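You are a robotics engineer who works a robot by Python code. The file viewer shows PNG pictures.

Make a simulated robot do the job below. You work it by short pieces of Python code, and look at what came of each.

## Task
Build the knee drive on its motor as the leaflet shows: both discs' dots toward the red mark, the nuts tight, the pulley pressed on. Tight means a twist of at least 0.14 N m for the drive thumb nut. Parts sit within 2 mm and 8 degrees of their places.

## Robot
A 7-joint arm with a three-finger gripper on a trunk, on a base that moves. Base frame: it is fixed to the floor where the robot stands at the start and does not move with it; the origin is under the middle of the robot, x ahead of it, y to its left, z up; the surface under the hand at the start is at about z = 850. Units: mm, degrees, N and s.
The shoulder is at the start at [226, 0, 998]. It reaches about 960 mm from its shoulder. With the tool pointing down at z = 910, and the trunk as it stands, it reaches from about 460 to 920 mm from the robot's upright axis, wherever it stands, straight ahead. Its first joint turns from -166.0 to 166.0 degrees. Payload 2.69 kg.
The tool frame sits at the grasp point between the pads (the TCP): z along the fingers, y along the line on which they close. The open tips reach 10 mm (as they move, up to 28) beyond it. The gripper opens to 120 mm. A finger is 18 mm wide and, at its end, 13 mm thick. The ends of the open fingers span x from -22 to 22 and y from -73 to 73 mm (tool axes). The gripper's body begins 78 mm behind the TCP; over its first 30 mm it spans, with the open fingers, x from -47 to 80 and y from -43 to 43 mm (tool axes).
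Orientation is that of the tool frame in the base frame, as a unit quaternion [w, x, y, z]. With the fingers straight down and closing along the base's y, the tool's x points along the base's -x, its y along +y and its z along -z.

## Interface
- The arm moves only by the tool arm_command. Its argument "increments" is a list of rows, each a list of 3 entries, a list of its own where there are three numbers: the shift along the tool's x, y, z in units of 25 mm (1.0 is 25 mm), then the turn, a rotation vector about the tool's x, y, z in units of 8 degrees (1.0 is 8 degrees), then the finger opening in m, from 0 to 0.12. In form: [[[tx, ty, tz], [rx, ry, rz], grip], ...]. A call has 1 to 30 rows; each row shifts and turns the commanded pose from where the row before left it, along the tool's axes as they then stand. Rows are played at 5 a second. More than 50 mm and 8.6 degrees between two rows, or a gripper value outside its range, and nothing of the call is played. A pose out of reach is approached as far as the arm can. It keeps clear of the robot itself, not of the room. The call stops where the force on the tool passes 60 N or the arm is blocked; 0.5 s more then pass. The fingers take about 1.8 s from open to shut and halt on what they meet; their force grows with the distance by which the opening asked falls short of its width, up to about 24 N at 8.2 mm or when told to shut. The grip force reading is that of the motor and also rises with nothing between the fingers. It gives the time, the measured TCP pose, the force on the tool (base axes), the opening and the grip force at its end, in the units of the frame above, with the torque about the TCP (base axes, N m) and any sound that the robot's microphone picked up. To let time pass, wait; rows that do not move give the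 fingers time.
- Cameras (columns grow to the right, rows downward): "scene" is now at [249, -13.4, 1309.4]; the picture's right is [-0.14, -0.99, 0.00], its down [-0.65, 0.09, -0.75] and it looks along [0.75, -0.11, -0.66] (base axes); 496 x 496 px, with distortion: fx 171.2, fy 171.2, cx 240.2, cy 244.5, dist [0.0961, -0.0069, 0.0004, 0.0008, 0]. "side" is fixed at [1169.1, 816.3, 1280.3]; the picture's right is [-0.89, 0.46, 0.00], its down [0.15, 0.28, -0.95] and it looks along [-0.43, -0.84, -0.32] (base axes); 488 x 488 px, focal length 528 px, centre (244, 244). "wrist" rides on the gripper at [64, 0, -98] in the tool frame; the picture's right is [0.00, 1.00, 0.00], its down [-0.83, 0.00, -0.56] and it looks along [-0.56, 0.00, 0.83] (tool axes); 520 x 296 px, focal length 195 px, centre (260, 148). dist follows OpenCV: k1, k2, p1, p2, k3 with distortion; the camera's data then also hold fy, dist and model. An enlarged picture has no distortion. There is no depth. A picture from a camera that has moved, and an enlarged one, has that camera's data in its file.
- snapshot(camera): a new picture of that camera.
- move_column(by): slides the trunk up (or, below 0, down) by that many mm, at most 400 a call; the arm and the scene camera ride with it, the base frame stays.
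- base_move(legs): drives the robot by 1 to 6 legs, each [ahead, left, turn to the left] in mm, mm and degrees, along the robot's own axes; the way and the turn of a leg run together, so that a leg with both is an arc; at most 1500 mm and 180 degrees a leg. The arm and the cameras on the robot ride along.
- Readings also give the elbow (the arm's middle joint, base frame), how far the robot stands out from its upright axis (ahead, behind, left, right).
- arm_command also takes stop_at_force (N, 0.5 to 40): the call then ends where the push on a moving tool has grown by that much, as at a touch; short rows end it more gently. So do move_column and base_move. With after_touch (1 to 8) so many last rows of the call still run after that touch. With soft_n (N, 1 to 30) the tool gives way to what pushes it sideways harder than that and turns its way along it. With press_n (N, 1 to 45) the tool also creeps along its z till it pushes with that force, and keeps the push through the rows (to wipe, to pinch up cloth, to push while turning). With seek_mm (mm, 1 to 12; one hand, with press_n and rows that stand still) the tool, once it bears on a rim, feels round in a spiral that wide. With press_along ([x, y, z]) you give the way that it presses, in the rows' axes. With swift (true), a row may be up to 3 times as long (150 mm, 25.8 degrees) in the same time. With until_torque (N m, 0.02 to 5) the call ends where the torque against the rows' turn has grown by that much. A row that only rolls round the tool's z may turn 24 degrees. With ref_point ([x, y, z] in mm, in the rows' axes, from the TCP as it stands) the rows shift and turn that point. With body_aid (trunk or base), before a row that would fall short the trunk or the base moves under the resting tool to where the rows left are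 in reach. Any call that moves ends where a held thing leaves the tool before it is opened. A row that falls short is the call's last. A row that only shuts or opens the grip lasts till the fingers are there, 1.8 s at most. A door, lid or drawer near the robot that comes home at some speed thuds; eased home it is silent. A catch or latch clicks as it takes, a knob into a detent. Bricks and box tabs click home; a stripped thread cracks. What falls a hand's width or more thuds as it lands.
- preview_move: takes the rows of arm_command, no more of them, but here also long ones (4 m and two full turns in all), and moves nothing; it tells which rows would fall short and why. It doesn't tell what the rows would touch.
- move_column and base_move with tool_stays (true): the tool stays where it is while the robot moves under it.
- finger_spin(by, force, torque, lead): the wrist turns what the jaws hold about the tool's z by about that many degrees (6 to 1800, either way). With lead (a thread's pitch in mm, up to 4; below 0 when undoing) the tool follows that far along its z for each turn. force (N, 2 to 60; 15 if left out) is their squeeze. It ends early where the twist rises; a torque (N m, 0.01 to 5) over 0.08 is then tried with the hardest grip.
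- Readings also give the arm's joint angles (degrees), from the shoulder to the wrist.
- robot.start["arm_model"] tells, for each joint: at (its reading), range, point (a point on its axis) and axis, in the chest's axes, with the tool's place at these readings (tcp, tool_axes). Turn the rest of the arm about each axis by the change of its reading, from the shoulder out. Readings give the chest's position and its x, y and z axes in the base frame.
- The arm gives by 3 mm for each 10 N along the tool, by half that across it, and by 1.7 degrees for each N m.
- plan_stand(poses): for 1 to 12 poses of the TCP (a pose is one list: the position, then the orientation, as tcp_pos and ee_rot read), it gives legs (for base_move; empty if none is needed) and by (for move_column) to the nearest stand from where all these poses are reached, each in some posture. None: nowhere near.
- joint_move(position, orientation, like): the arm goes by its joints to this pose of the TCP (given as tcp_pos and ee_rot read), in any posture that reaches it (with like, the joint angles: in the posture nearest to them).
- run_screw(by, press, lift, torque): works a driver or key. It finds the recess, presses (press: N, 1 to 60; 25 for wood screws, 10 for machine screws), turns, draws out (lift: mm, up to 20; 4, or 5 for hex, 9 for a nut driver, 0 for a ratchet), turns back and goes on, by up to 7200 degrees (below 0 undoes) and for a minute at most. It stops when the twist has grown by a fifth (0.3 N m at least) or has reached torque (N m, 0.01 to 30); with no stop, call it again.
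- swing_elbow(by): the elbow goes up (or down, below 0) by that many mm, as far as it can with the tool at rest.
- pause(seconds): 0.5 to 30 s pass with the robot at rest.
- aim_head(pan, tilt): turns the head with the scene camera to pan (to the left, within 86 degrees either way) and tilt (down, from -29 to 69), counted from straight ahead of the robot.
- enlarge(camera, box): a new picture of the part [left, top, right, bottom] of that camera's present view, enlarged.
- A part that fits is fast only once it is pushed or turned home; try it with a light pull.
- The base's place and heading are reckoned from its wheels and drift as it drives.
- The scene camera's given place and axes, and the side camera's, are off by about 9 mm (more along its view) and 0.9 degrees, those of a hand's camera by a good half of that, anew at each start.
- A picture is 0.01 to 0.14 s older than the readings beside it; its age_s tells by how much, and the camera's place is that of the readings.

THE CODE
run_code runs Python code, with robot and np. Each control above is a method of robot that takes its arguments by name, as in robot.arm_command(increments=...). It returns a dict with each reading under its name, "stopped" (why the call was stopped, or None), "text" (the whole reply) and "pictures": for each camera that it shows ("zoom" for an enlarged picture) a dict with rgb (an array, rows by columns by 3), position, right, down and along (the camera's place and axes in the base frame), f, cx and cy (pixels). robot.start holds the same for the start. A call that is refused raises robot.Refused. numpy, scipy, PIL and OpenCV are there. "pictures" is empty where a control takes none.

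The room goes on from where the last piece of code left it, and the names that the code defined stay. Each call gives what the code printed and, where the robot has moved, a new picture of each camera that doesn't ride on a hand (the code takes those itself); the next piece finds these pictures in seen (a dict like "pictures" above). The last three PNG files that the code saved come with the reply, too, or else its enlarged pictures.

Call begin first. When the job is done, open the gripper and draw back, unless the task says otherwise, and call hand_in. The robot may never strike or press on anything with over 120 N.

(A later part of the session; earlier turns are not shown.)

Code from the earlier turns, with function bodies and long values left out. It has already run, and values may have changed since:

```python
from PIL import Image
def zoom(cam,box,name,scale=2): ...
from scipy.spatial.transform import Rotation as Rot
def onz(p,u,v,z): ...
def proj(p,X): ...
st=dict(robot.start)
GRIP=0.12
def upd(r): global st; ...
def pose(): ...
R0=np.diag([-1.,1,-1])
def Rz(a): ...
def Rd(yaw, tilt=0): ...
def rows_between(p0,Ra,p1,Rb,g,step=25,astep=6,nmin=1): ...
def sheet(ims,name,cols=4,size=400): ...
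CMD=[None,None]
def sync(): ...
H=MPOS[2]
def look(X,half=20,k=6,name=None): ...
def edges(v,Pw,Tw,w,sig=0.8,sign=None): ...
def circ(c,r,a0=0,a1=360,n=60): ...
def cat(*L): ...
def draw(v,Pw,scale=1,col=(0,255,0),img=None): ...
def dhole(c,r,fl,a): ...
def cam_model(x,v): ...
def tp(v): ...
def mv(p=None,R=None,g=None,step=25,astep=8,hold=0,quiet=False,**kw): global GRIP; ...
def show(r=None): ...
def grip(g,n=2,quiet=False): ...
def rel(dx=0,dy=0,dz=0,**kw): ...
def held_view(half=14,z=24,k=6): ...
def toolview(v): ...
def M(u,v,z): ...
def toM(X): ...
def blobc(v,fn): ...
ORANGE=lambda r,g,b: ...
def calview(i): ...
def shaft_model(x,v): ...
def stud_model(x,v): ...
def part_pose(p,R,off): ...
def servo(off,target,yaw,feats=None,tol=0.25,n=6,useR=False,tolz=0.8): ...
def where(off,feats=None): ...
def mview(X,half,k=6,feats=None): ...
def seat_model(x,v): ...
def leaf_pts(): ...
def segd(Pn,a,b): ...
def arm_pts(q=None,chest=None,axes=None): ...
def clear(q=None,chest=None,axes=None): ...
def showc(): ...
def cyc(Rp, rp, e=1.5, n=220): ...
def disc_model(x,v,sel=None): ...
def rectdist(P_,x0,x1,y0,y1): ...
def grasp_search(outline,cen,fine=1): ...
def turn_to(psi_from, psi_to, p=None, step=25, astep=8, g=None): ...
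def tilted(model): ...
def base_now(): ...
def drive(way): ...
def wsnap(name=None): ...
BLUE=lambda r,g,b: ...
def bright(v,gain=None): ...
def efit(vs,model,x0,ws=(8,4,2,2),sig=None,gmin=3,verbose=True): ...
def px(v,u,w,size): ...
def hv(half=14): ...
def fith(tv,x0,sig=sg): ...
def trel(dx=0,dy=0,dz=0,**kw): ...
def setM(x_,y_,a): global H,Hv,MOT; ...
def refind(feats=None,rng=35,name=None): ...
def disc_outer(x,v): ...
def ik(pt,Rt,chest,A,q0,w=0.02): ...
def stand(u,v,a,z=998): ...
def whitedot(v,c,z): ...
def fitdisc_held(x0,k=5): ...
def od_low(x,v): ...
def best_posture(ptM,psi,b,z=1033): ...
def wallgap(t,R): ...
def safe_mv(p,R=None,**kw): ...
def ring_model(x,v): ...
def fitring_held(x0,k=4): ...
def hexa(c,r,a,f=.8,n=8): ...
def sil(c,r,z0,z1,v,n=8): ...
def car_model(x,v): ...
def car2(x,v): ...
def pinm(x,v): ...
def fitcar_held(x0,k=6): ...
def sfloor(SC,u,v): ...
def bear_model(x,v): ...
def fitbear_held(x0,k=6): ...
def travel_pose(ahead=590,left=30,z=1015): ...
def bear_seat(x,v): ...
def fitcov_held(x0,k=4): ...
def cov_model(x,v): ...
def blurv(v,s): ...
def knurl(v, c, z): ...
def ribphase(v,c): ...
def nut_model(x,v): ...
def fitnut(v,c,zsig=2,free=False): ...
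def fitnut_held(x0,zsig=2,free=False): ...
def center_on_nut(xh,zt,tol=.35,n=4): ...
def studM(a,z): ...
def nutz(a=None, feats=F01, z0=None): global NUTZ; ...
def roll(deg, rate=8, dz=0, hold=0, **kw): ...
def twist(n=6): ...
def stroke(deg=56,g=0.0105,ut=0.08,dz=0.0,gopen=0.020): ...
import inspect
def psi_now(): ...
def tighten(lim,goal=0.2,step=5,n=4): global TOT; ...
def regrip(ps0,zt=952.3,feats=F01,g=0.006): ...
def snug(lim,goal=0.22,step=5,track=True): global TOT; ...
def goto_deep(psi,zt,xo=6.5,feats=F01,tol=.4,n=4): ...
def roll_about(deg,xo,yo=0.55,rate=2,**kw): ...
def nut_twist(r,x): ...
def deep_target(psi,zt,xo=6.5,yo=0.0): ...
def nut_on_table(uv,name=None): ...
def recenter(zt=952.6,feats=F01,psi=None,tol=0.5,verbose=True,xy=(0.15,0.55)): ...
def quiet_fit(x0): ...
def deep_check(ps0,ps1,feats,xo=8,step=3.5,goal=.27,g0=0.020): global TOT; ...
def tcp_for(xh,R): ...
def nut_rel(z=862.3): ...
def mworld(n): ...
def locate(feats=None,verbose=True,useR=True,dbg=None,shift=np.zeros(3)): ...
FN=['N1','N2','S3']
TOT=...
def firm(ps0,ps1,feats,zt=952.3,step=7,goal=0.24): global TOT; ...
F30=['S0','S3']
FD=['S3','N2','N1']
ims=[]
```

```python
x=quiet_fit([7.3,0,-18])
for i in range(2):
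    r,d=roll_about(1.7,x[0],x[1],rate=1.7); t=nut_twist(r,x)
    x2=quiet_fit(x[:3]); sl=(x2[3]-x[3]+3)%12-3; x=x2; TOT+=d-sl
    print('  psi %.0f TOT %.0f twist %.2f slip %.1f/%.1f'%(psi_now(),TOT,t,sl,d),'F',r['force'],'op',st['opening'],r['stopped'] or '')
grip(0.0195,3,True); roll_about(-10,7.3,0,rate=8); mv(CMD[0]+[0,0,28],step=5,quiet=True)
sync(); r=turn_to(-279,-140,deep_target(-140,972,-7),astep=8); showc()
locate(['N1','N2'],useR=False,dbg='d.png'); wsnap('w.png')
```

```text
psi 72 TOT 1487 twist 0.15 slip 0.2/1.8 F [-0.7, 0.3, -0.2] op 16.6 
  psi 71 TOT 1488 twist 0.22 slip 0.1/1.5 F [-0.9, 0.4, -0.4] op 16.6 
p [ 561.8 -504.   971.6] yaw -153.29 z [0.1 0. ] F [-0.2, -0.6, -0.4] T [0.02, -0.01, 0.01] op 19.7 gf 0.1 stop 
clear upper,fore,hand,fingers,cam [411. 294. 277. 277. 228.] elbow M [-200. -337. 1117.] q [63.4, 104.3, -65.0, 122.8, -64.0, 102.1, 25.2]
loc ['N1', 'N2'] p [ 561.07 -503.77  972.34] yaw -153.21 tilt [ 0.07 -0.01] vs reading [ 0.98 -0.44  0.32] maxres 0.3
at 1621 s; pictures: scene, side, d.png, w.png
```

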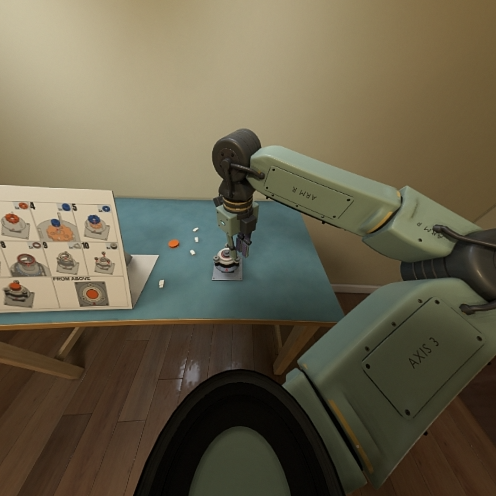

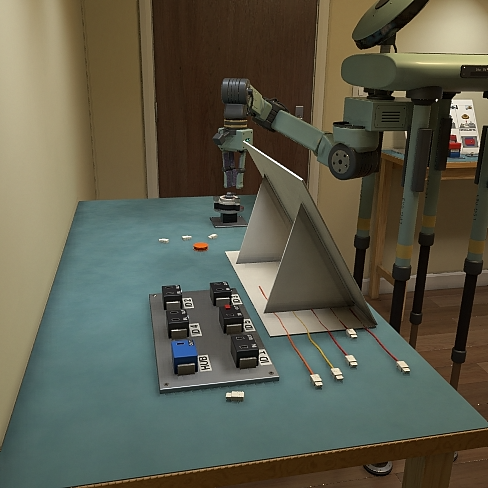

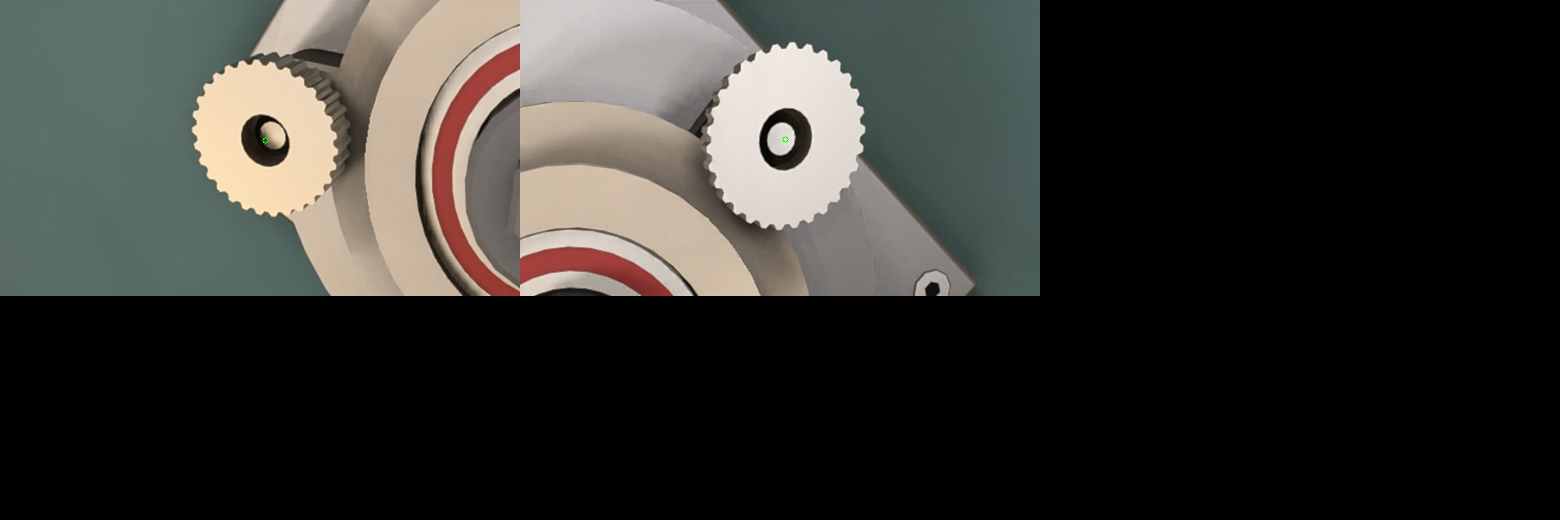

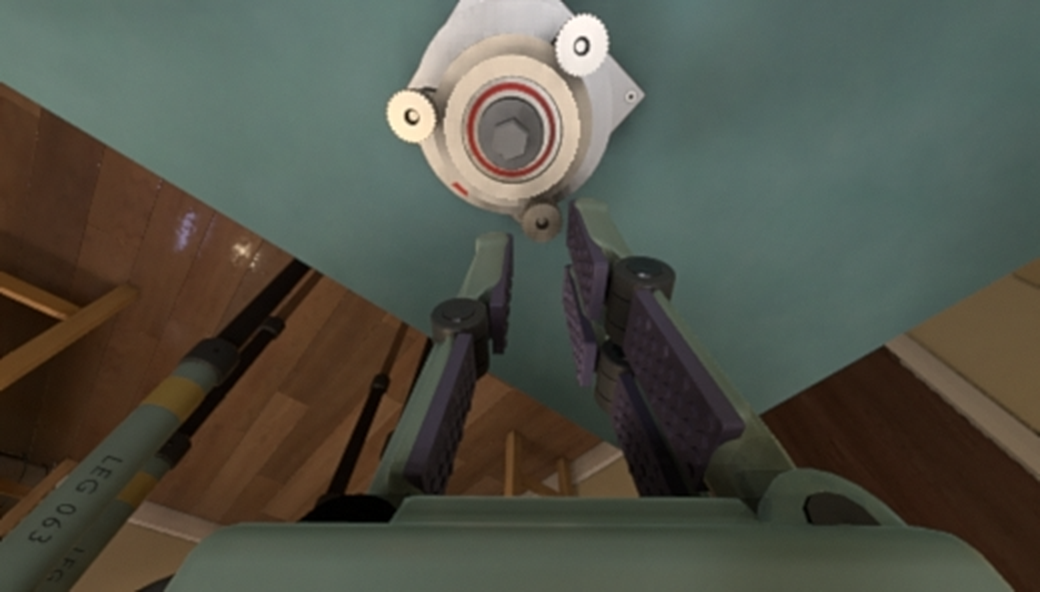

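```python
ims=[]
mv(deep_target(-140,958,-7),step=6,hold=2,quiet=True)
o=deep_check(-140,-158,FN,xo=-7,step=3)
sheet(ims[-3:],'n.png',3,600)
```

```text
err [ 1.41  1.82 -3.52] ey -0.0 tilt [0.06 0.07]
   err [ 0.44 -0.19 -1.07] ey -0.0 tilt [0.06 0.06]
   err [ 0.43 -0.14 -0.05] ey -0.0 tilt [0.06 0.04]
   err [ 0.43 -0.14 -0.07] ey -0.0 tilt [0.06 0.04]
   err [0.   0.26 0.35] ey -0.0 tilt [0.07 0.06]
  in hand [ -6.8   -0.03 -19.23   9.64] op 16.4
  psi -143 TOT 1488 twist 0.10 slip 2.3/2.5 F [-0.5, 0.3, -0.9] op 16.4 x [ -6.61  -0.03 -19.02] 
  psi -145 TOT 1489 twist 0.14 slip 1.9/2.9 F [2.3, -0.1, 1.0] op 16.4 x [ -6.39  -0.04 -19.  ] 
  psi -148 TOT 1492 twist 0.21 slip 0.4/3.0 F [0.7, 0.1, 0.0] op 16.4 x [ -6.46  -0.06 -18.83] 
  psi -152 TOT 1495 twist 0.19 slip -0.0/3.1 F [0.9, 1.3, 0.2] op 16.4 x [ -6.23  -0.01 -19.22] 
  psi -155 TOT 1498 twist 0.18 slip 0.1/3.0 F [0.0, 0.1, -0.4] op 16.4 x [ -6.37  -0.04 -18.97] 
  psi -157 TOT 1500 twist 0.19 slip 0.2/2.8 F [2.5, 0.0, 0.6] op 16.4 x [ -6.52  -0.06 -18.7 ]
at 1632 s; pictures: scene, side, n.png
```

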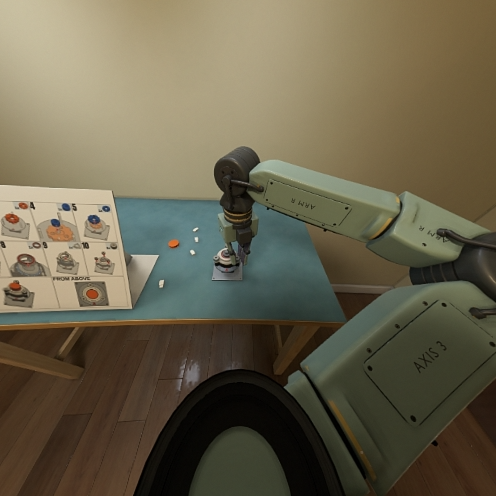

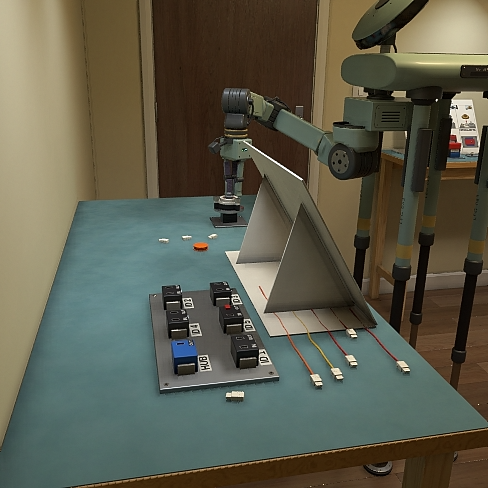

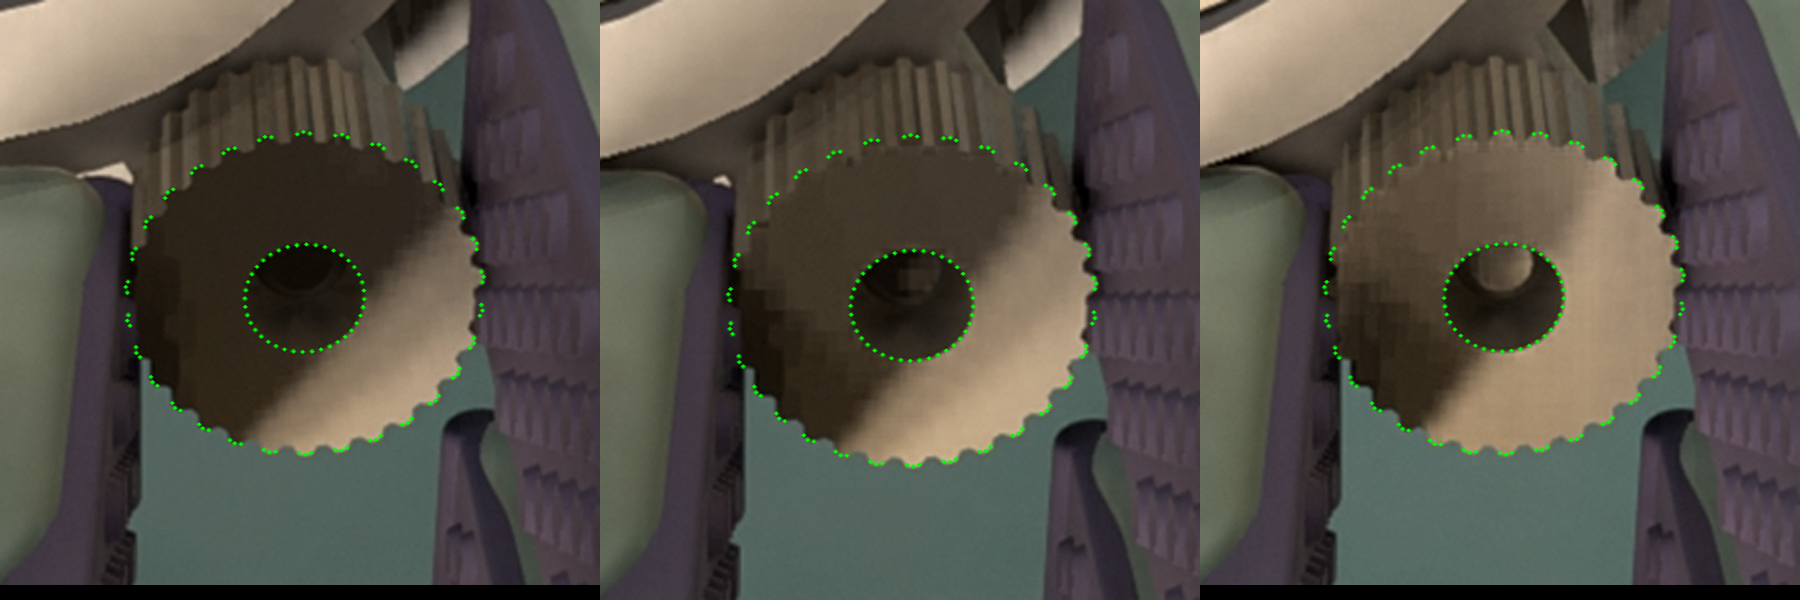

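```python
grip(0.0195,3,True); roll_about(-8,-6.5,0,rate=8); mv(CMD[0]+[0,0,25],step=5,quiet=True); mv(CMD[0]+[0,0,30],quiet=True)
sync(); zoom('side',[208,175,252,219],'s.png')
ok=safe_mv(M(90,120,985),Rd(H-180),g=0.07)
ok=ok and safe_mv(M(108,195,940),Rd(H-180),hold=2)
wsnap('w.png'); v=look(M(108,205,857),34,6); Image.fromarray(bright(v)['rgb']).resize((1000,int(1000*v['rgb'].shape[0]/v['rgb'].shape[1])),Image.LANCZOS).save('p.png'); VP1=v
```

```text
p [ 706.4 -379.3  984.9] yaw 166.68 z [-0.5 -0.4] F [-0.6, 0.9, 0.0] T [0.02, -0.02, 0.0] op 70.0 gf 0.0 stop 
clear upper,fore,hand,fingers,cam [406. 170. 139. 149. 144.] elbow M [ -87. -187. 1162.] q [32.2, 114.5, -80.6, 94.0, -64.6, 97.3, 65.2]
p [ 741.8 -310.3  939.1] yaw 166.79 z [-0.4 -0.3] F [0.19, 0.3, -0.02] T [0.02, 0.04, -0.02] op 70.0 gf 0.2 stop 
clear upper,fore,hand,fingers,cam [370. 111.  97. 134. 124.] elbow M [ -54. -124. 1141.] q [19.9, 111.6, -87.6, 87.2, -68.5, 93.6, 68.1]
at 1641 s; pictures: scene, side, s.png, w.png, p.png
```

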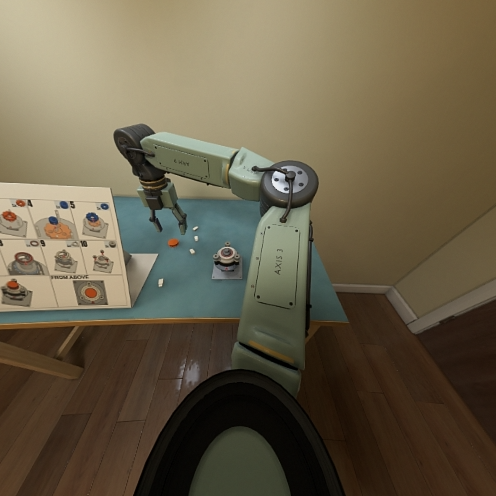

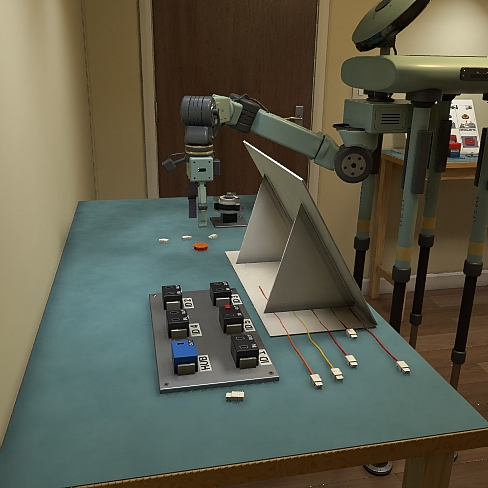

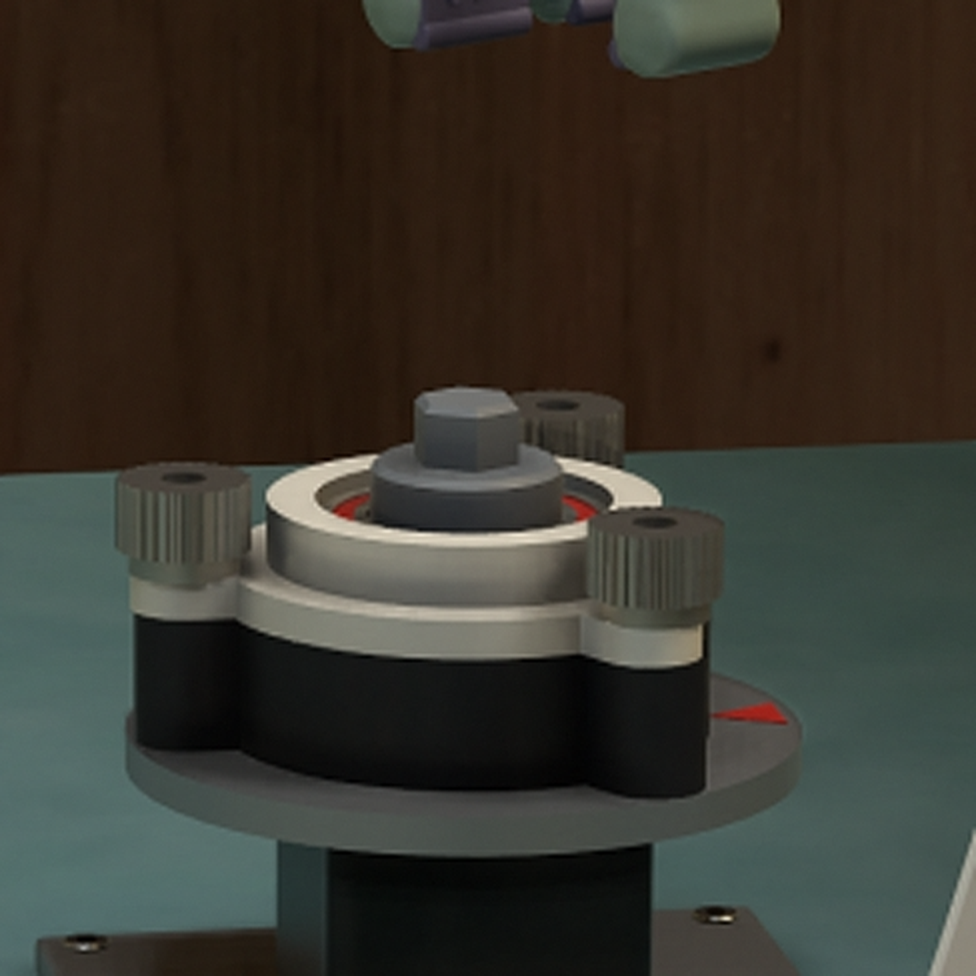

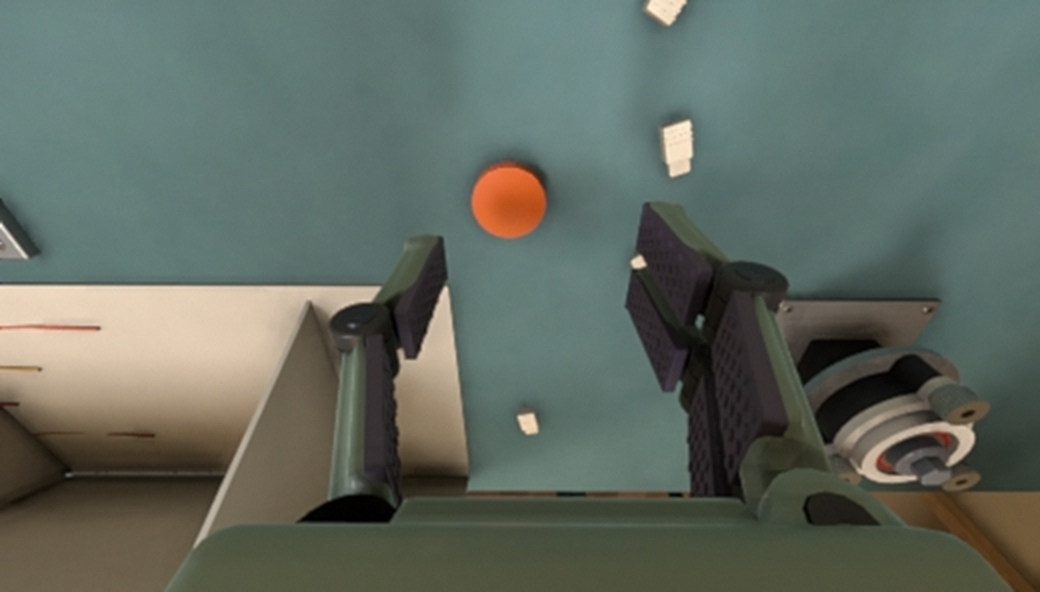

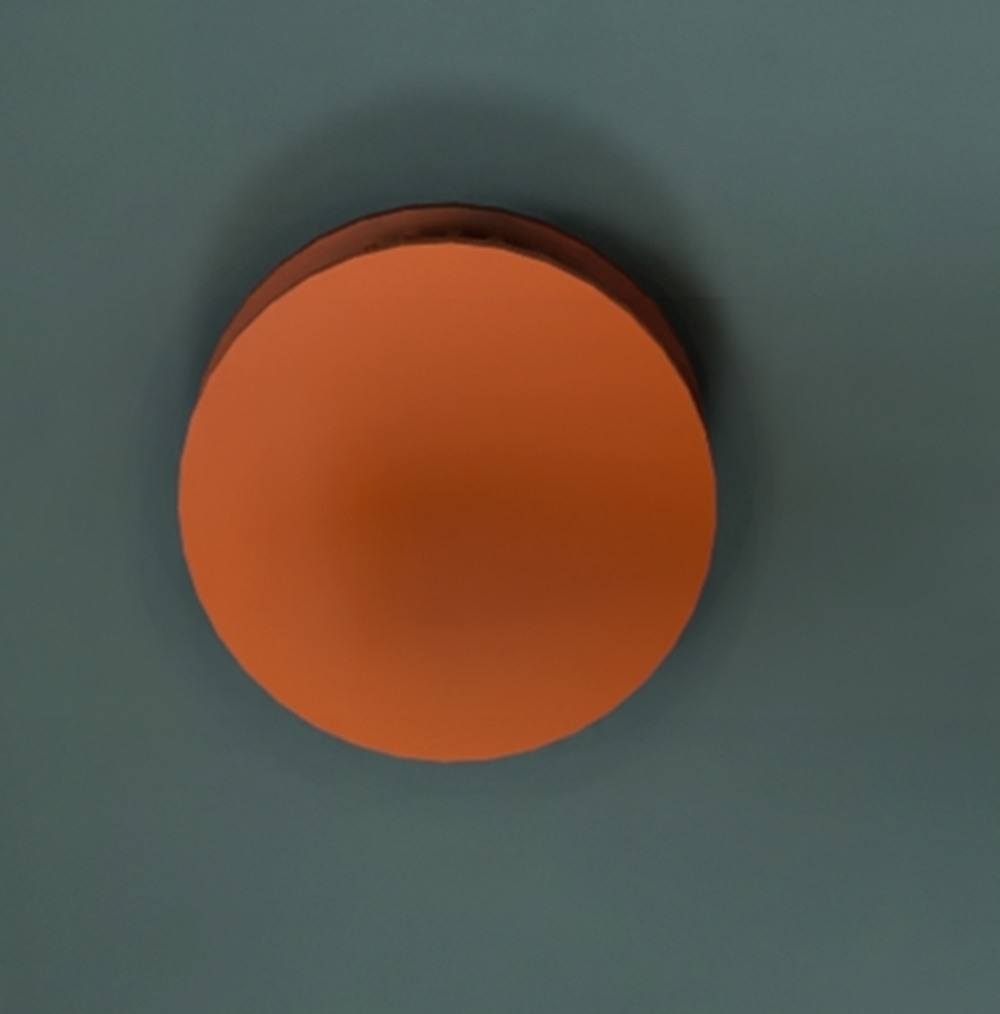

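```python
zoom('scene',[0,270,125,315],'l.png',3)
zoom('side',[186,235,216,258],'s2.png')
import os; print([f for f in os.listdir('.') if f.endswith('.png')])
```

```text
['r.png', 'a.png', 'c.png', 's.png', 'sc.png', 'p.png', 'w.png', 's2.png', 'n.png', 'd.png', 'l.png', 'w0.png', 'b.png']
at 1641 s; pictures: l.png, s2.png
```

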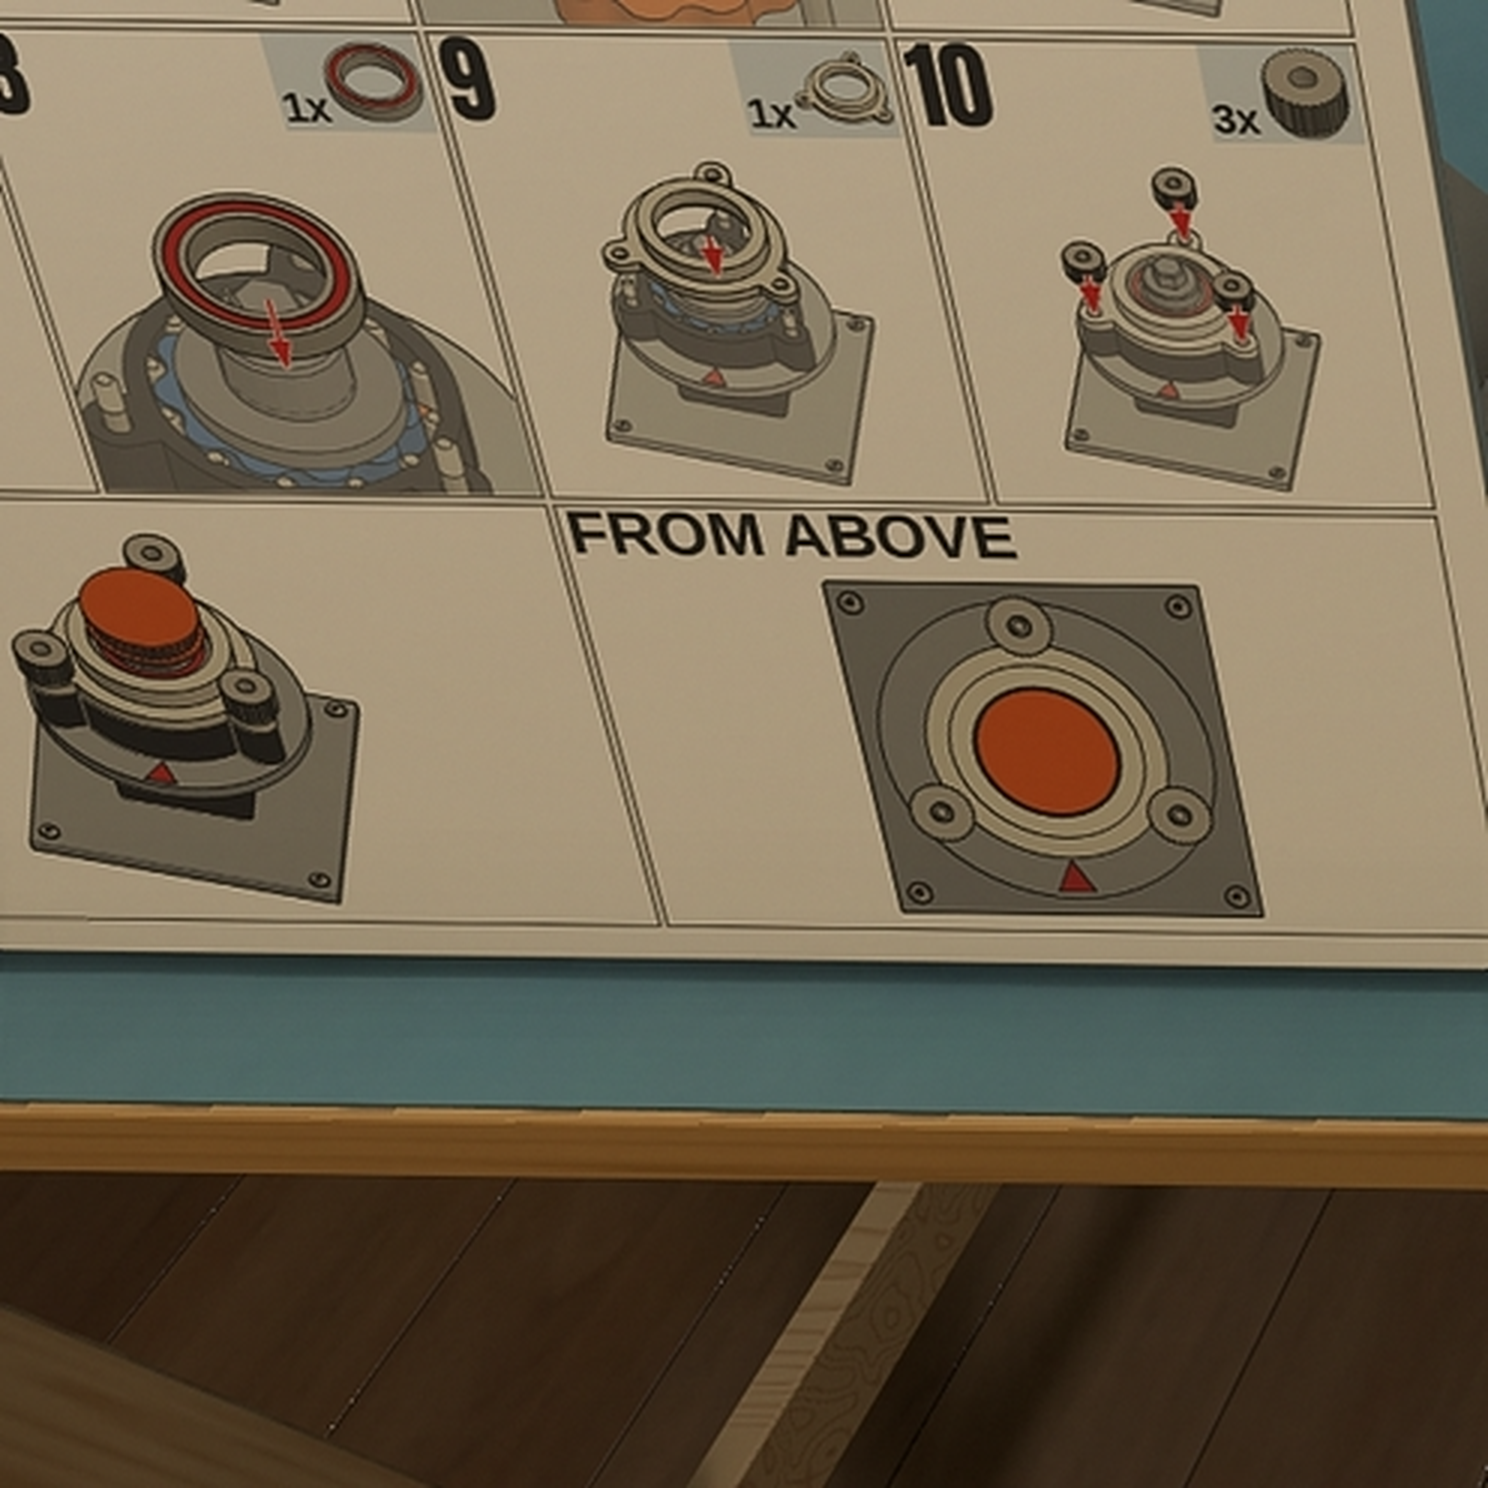

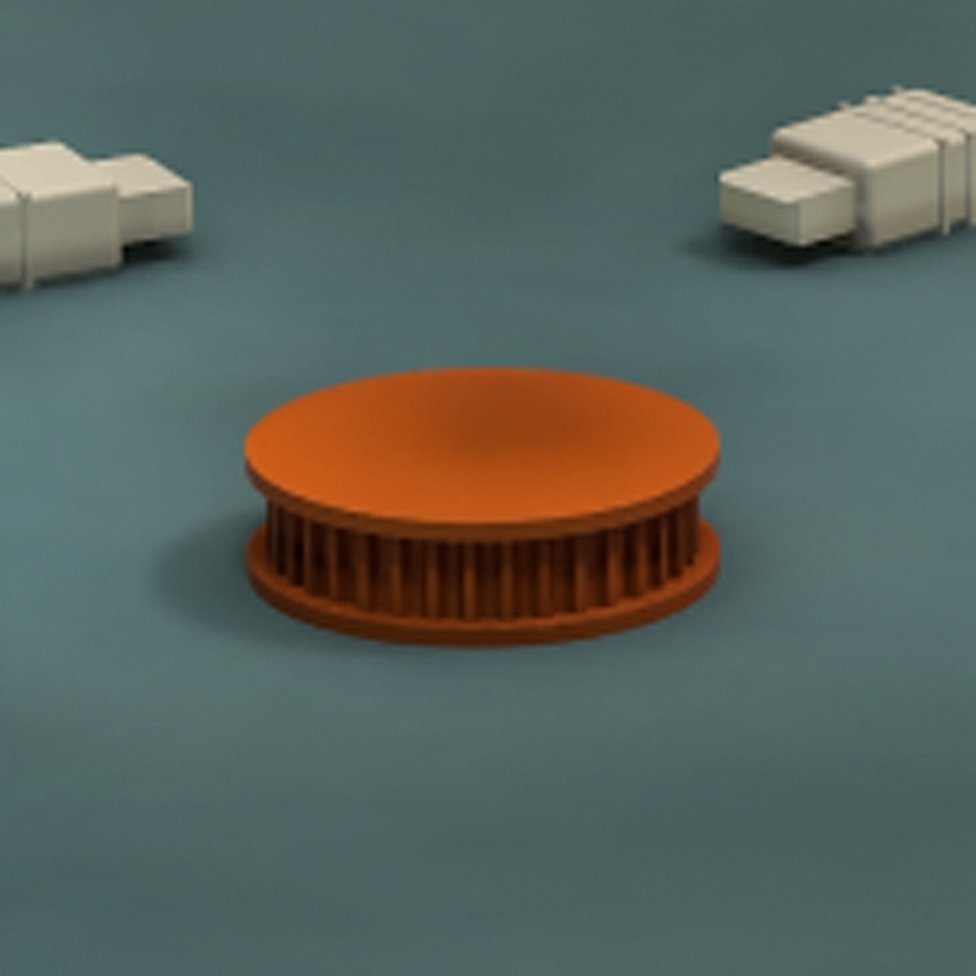

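```python
v=bright(VP1)
c0=onz(v,447*v['rgb'].shape[1]/1000,502*v['rgb'].shape[1]/1000,860.3); print(toM(c0))
def ptop(x,v): return circ([x[0],x[1],860.3],x[2],n=90)
xp=efit([v],ptop,[c0[0],c0[1],17.5],ws=(12,6,3,2)); print(toM([xp[0],xp[1],860.3]),xp[2])
sheet([draw(v,ptop(xp,v)[0],1)],'n.png',1,800)
```

```text
[110.02 208.56 860.3 ]
fit [ 745.42 -298.58   17.98] med res 0.10 inl 1.00
[109.13 208.61 860.3 ] 17.976883326017706
at 1641 s; pictures: n.png
```

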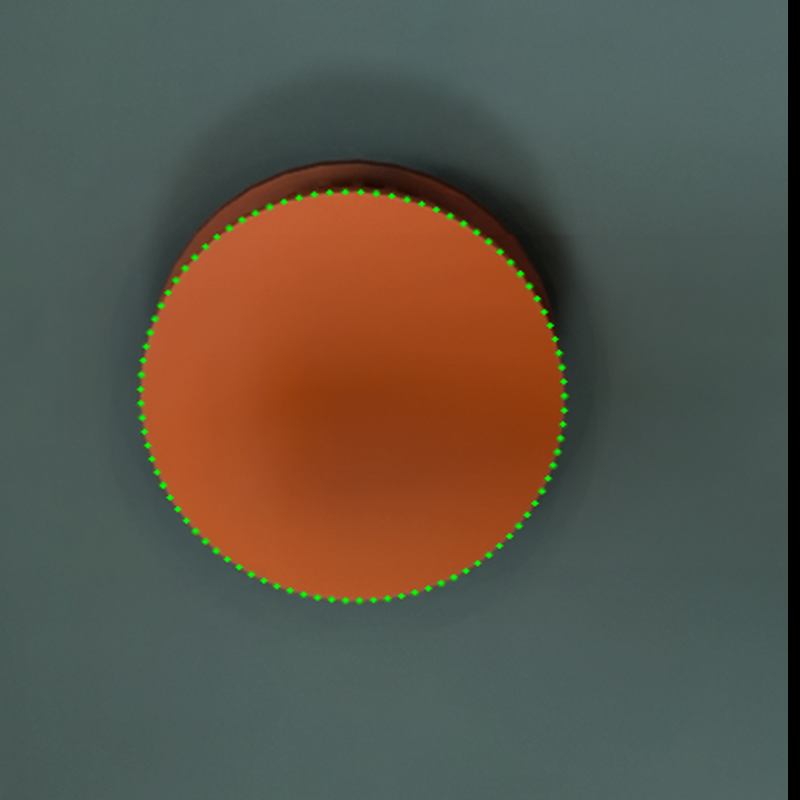

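```python
ims=[]
def fitpul(x0,zsig=2,R_=17.98,verbose=True):
    p,R=pose(); v=bright(look(p+R@R0@np.array(x0[:3],float),26,6)); tv=toolview(v)
    def m(x,v): return cat([circ(x[:3],R_,-68,62,40),circ(x[:3],R_,118,248,40)]) if CAT_LIST else cat(circ(x[:3],R_,-68,62,40),circ(x[:3],R_,118,248,40))
    x=efit([tv],m,np.array(x0[:3],float),ws=(14,7,3,2),sig=[5,5,zsig],verbose=False)
    e,n_,g=edges(tv,*m(x,tv),2); sc=np.median(np.abs(((proj(tv,m(x,tv)[0])-e)*n_).sum(1)))
    ims.append(draw(tv,m(x,tv)[0],2))
    if verbose: print('  pulley in hand',x,'res %.2f'%sc)
    return x
CAT_LIST='*' not in inspect.getsource(cat).split('\n')[0].split(':')[0]
ok=safe_mv(np.array([xp[0],xp[1],897]),Rd(H-180),g=0.044,hold=5,step=10,lim=(85,75,80,45,50))
x=fitpul([0,0,-36.7]); trel(x[0]+.2,x[1]-.2,0,quiet=True,hold=3); x=fitpul([-.2,.2,x[2]])
r=trel((x[0]+.2)*.6,(x[1]-.2)*.6,x[2]+20.6,step=3,hold=3,stop_at_force=3); x=fitpul([-.2,.2,-20.6]); showc()
sheet(ims,'n.png',3,600); zoom('side',[181,225,221,262],'s2.png')
```

```text
p [ 745.3 -299.5  896. ] yaw 166.79 z [-0.3 -0.3] F [0.07, 0.03, -0.33] T [-0.01, 0.05, 0.02] op 43.9 gf 0.2 stop 
clear upper,fore,hand,fingers,cam [360.  93.  93. 125. 142.] elbow M [ -45. -116. 1121.] q [18.2, 108.6, -90.8, 88.4, -71.3, 90.1, 69.7]
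  pulley in hand [  0.32   0.3  -36.86] res 0.19
  pulley in hand [  0.34   0.28 -36.86] res 0.22
p [ 744.1 -297.4  879.4] yaw 166.79 z [-0.4 -0.3] F [0.22, 0.28, -0.12] T [-0.03, 0.05, -0.03] op 43.9 gf 0.0 stop 
  pulley in hand [ -0.61   0.34 -20.79] res 0.23
clear upper,fore,hand,fingers,cam [361.  91.  91. 124. 145.] elbow M [ -44. -119. 1112.] q [18.4, 107.2, -91.3, 89.4, -72.8, 89.3, 70.4]
at 1646 s; pictures: scene, side, n.png, s2.png
```

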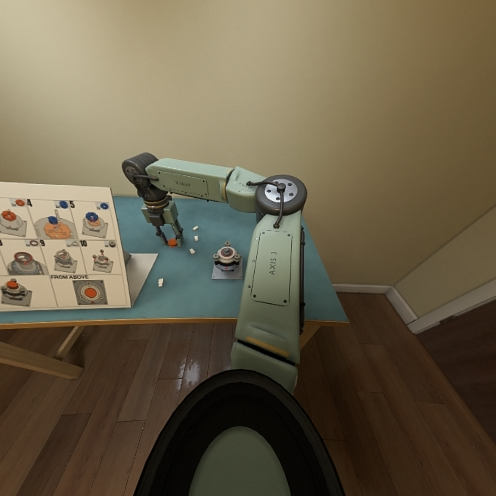

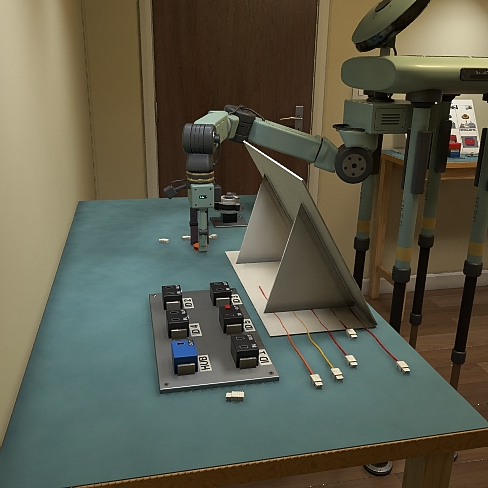

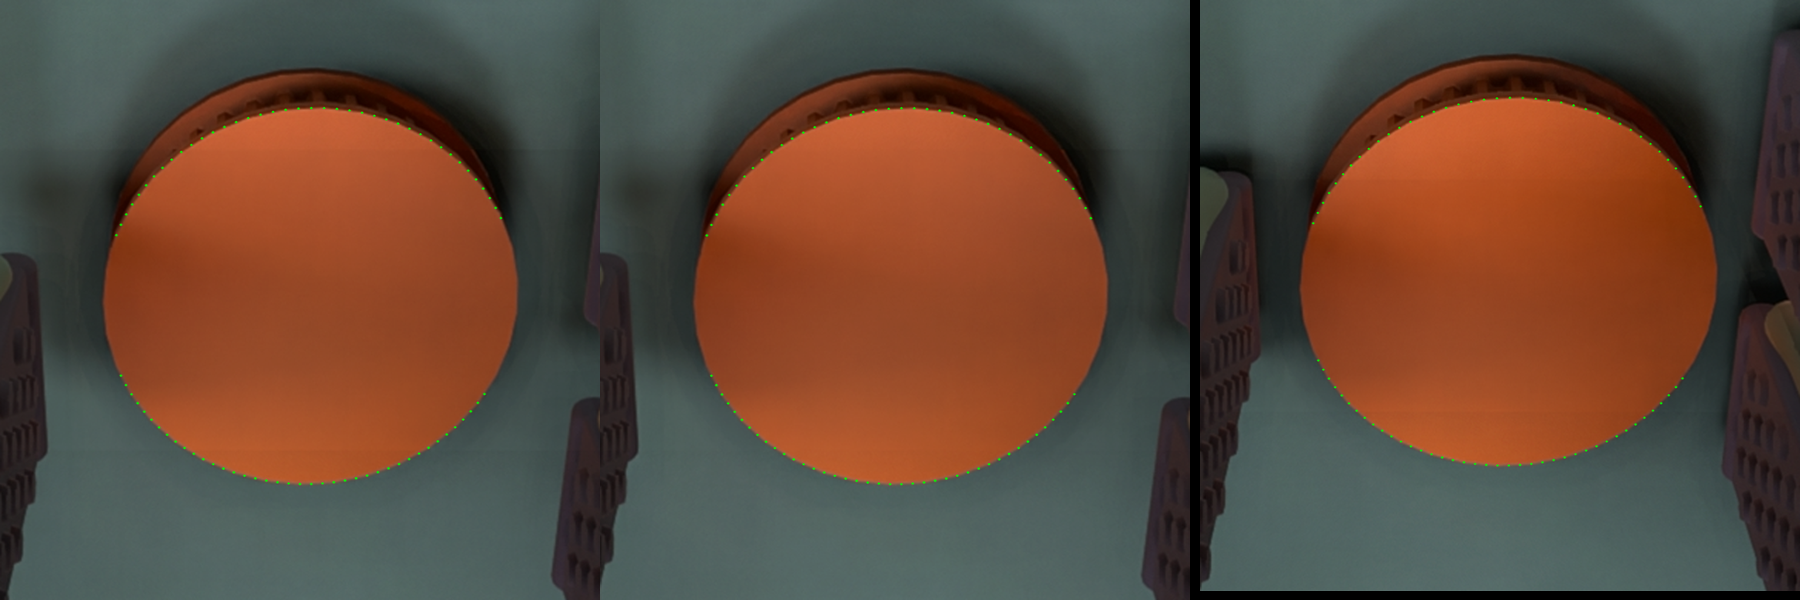

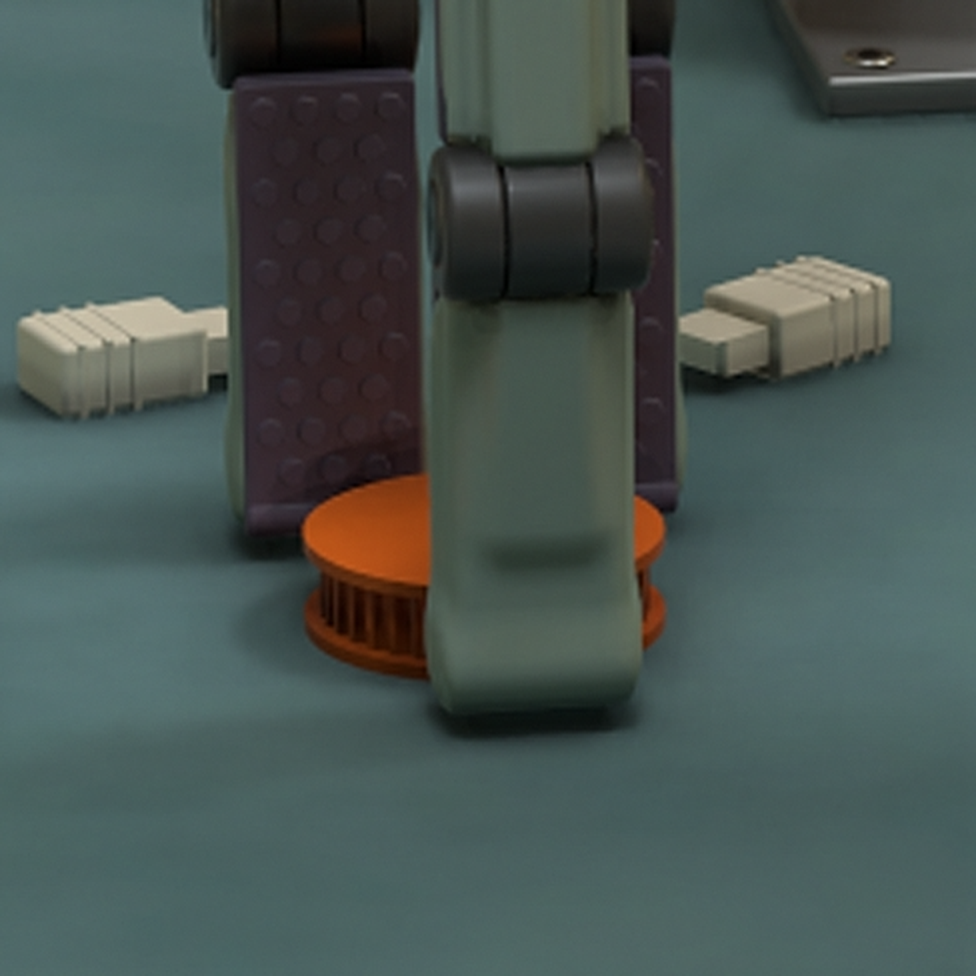

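```python
ims=[]
r=trel(-.2,0,-1.3,step=.7,hold=3,stop_at_force=2); x=fitpul([-.3,.3,-19.5])
grip(0.030,5); x=fitpul(x)
mv(CMD[0]+[0,0,3],step=1.5,hold=2); x=fitpul(x); upd(robot.pause(seconds=1)); x=fitpul(x)
sheet(ims[-3:],'n.png',3,600); zoom('side',[181,225,221,262],'s2.png')
```

```text
p [ 743.8 -298.8  878.4] yaw 166.79 z [-0.4 -0.3] F [0.18, -0.11, 0.33] T [-0.01, 0.01, 0.0] op 43.9 gf 0.1 stop 
  pulley in hand [ -0.67   0.34 -19.65] res 0.18
p [ 745.2 -298.4  878.4] yaw 166.79 z [-0.4 -0.3] F [0.19, 0.1, 0.01] T [0.0, 0.01, -0.02] op 34.9 gf 11.7 stop 
  pulley in hand [  0.37   0.1  -19.89] res 0.23
p [ 745.  -298.5  883.4] yaw 166.79 z [-0.4 -0.3] F [0.28, 0.47, -0.25] T [-0.01, 0.0, 0.01] op 34.9 gf 11.5 stop 
  pulley in hand [  0.37   0.1  -19.9 ] res 0.25
  pulley in hand [  0.38   0.11 -19.93] res 0.26
at 1651 s; pictures: scene, side, n.png, s2.png
```

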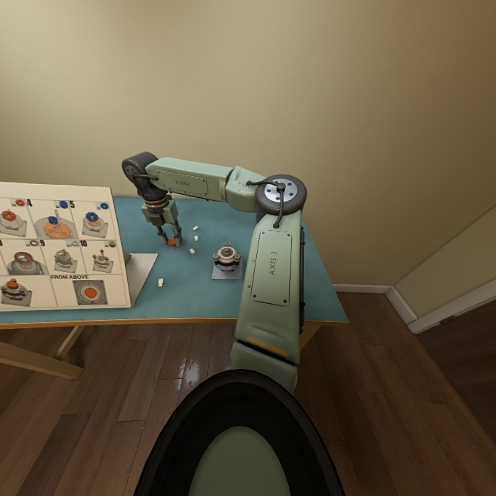

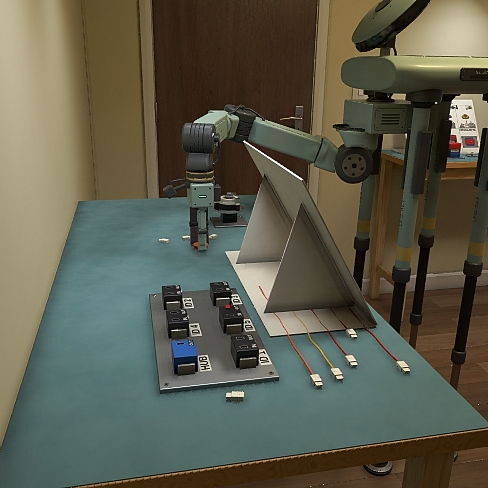

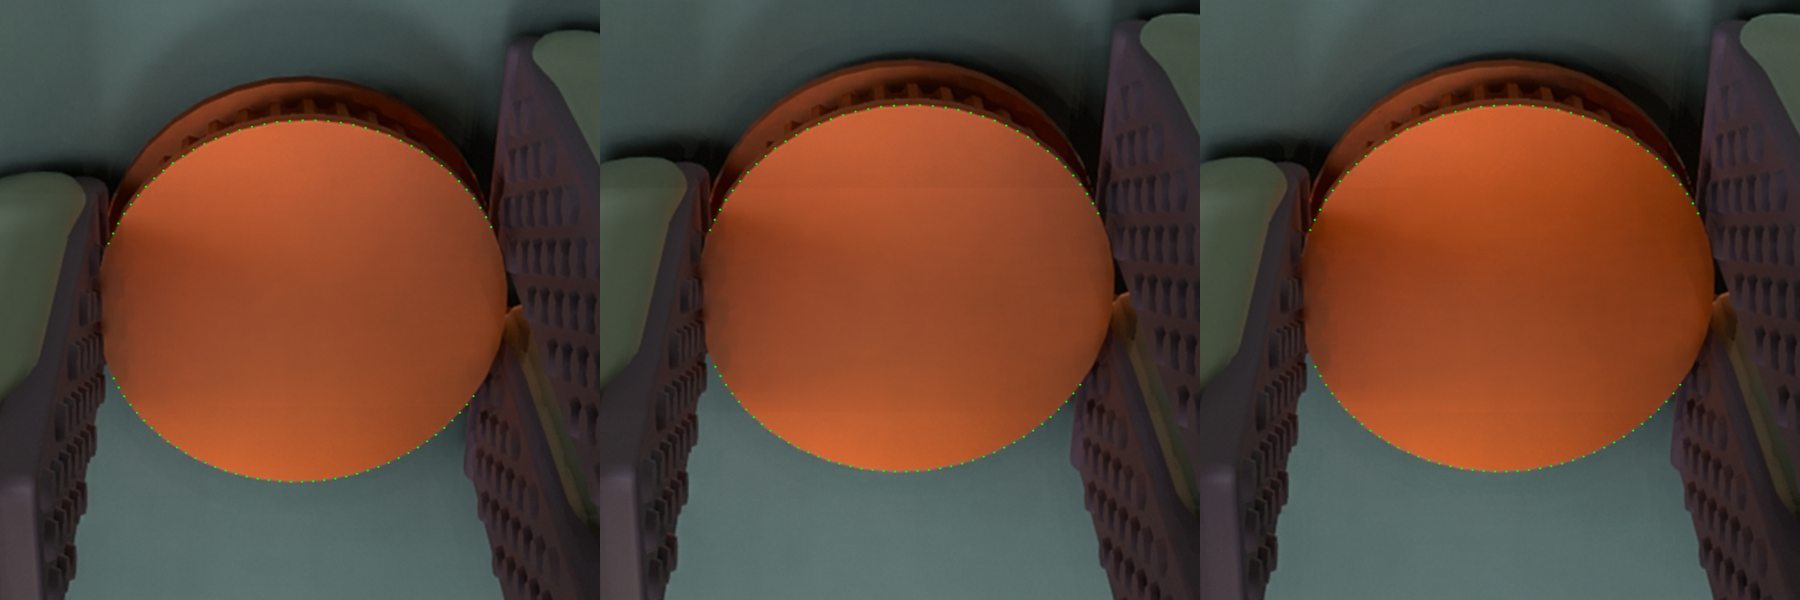

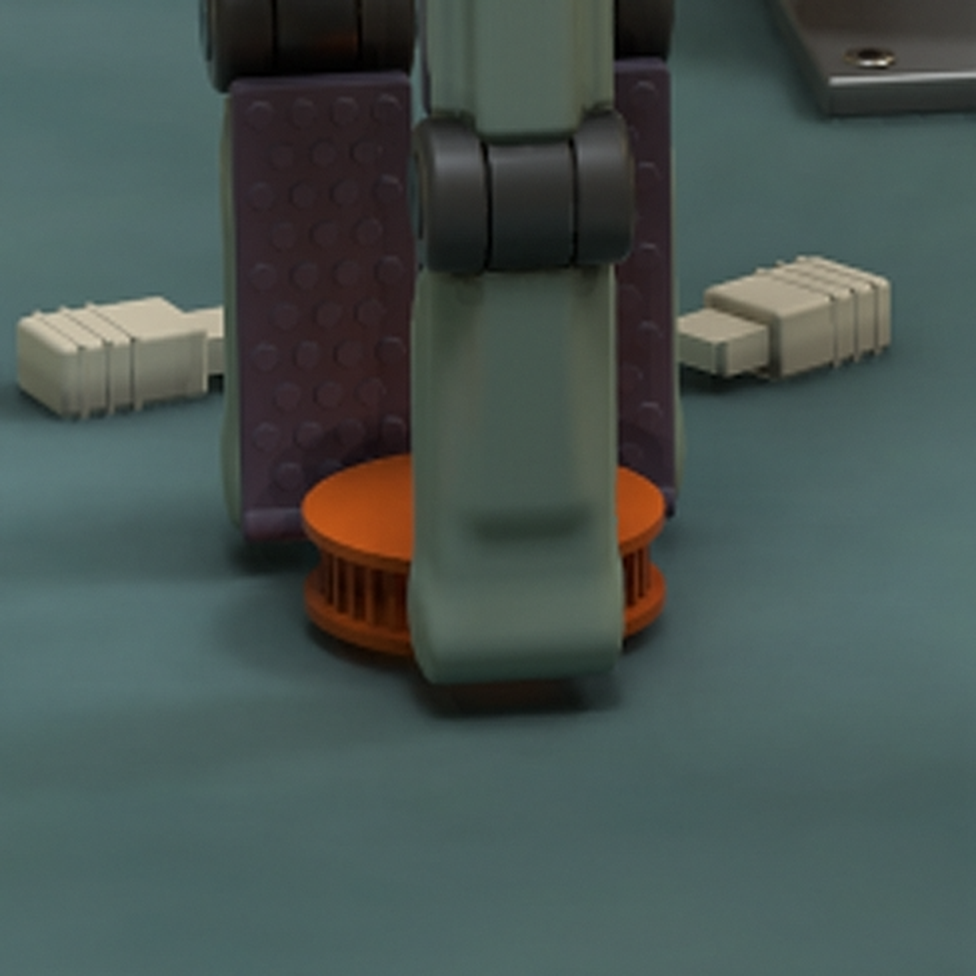

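```python
mv(CMD[0]+[0,0,25],step=3,quiet=True)
ok=safe_mv(M(150,150,930),step=10,lim=(85,75,80,45,50)); ok=ok and safe_mv(M(160,40,935),step=10)
SC=np.array([1169.1,816.3,1280.3]); d=SC-CMD[0]; print(toM(SC)); d[2]=0; d/=np.linalg.norm(d)
ax=np.cross([0,0,-1.],d); Rv=Rot.from_rotvec(ax*np.radians(58)).as_matrix()@CMD[1]; print('z',Rz(H).T@Rv[:,2])
rows=rows_between(CMD[0],CMD[1],CMD[0],Rv,GRIP,10,4); print(robot.preview_move(increments=rows)['text'])
q,e=ik(CMD[0],Rv,np.array(st['chest position']),np.array(st['chest axes']).T,np.array(st['joint angles'])); print(q.round(),e,clear(q).round(),[toM(a).round() for a in arm_pts(q)[2]])
```

```text
p [ 771.9 -365.   929.5] yaw 166.79 z [-0.3 -0.2] F [0.2, 0.0, -0.3] T [-0.01, -0.03, 0.0] op 34.9 gf 11.7 stop 
clear upper,fore,hand,fingers,cam [382. 163. 157. 189. 180.] elbow M [ -56. -143. 1129.] q [23.0, 109.7, -88.4, 82.5, -70.5, 94.3, 60.2]
p [ 754.6 -473.7  935.7] yaw 166.79 z [-0.3 -0.2] F [-0.1, 0.0, 0.2] T [0.02, 0.03, -0.01] op 34.9 gf 11.1 stop 
clear upper,fore,hand,fingers,cam [408. 248. 243. 265. 258.] elbow M [ -90. -218. 1130.] q [36.8, 109.7, -86.2, 86.9, -70.5, 94.9, 51.2]
[ 265.94 1390.93 1280.3 ]
z [ 0.07  0.85 -0.53]
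every row is in reach
[ 56.  77. -69.  94. -58.  73.  35.] 0.006323314966164064 [409. 424. 328. 284. 339.] [array([-381.,  -42., 1107.]), array([-381.,  -42., 1007.]), array([-323., -129.,  982.]), array([-157., -317.,  937.]), array([ -46., -285.,  971.]), array([ 144., -159., 1060.]), array([ 149., -100., 1023.])]
at 1659 s; pictures: scene, side
```

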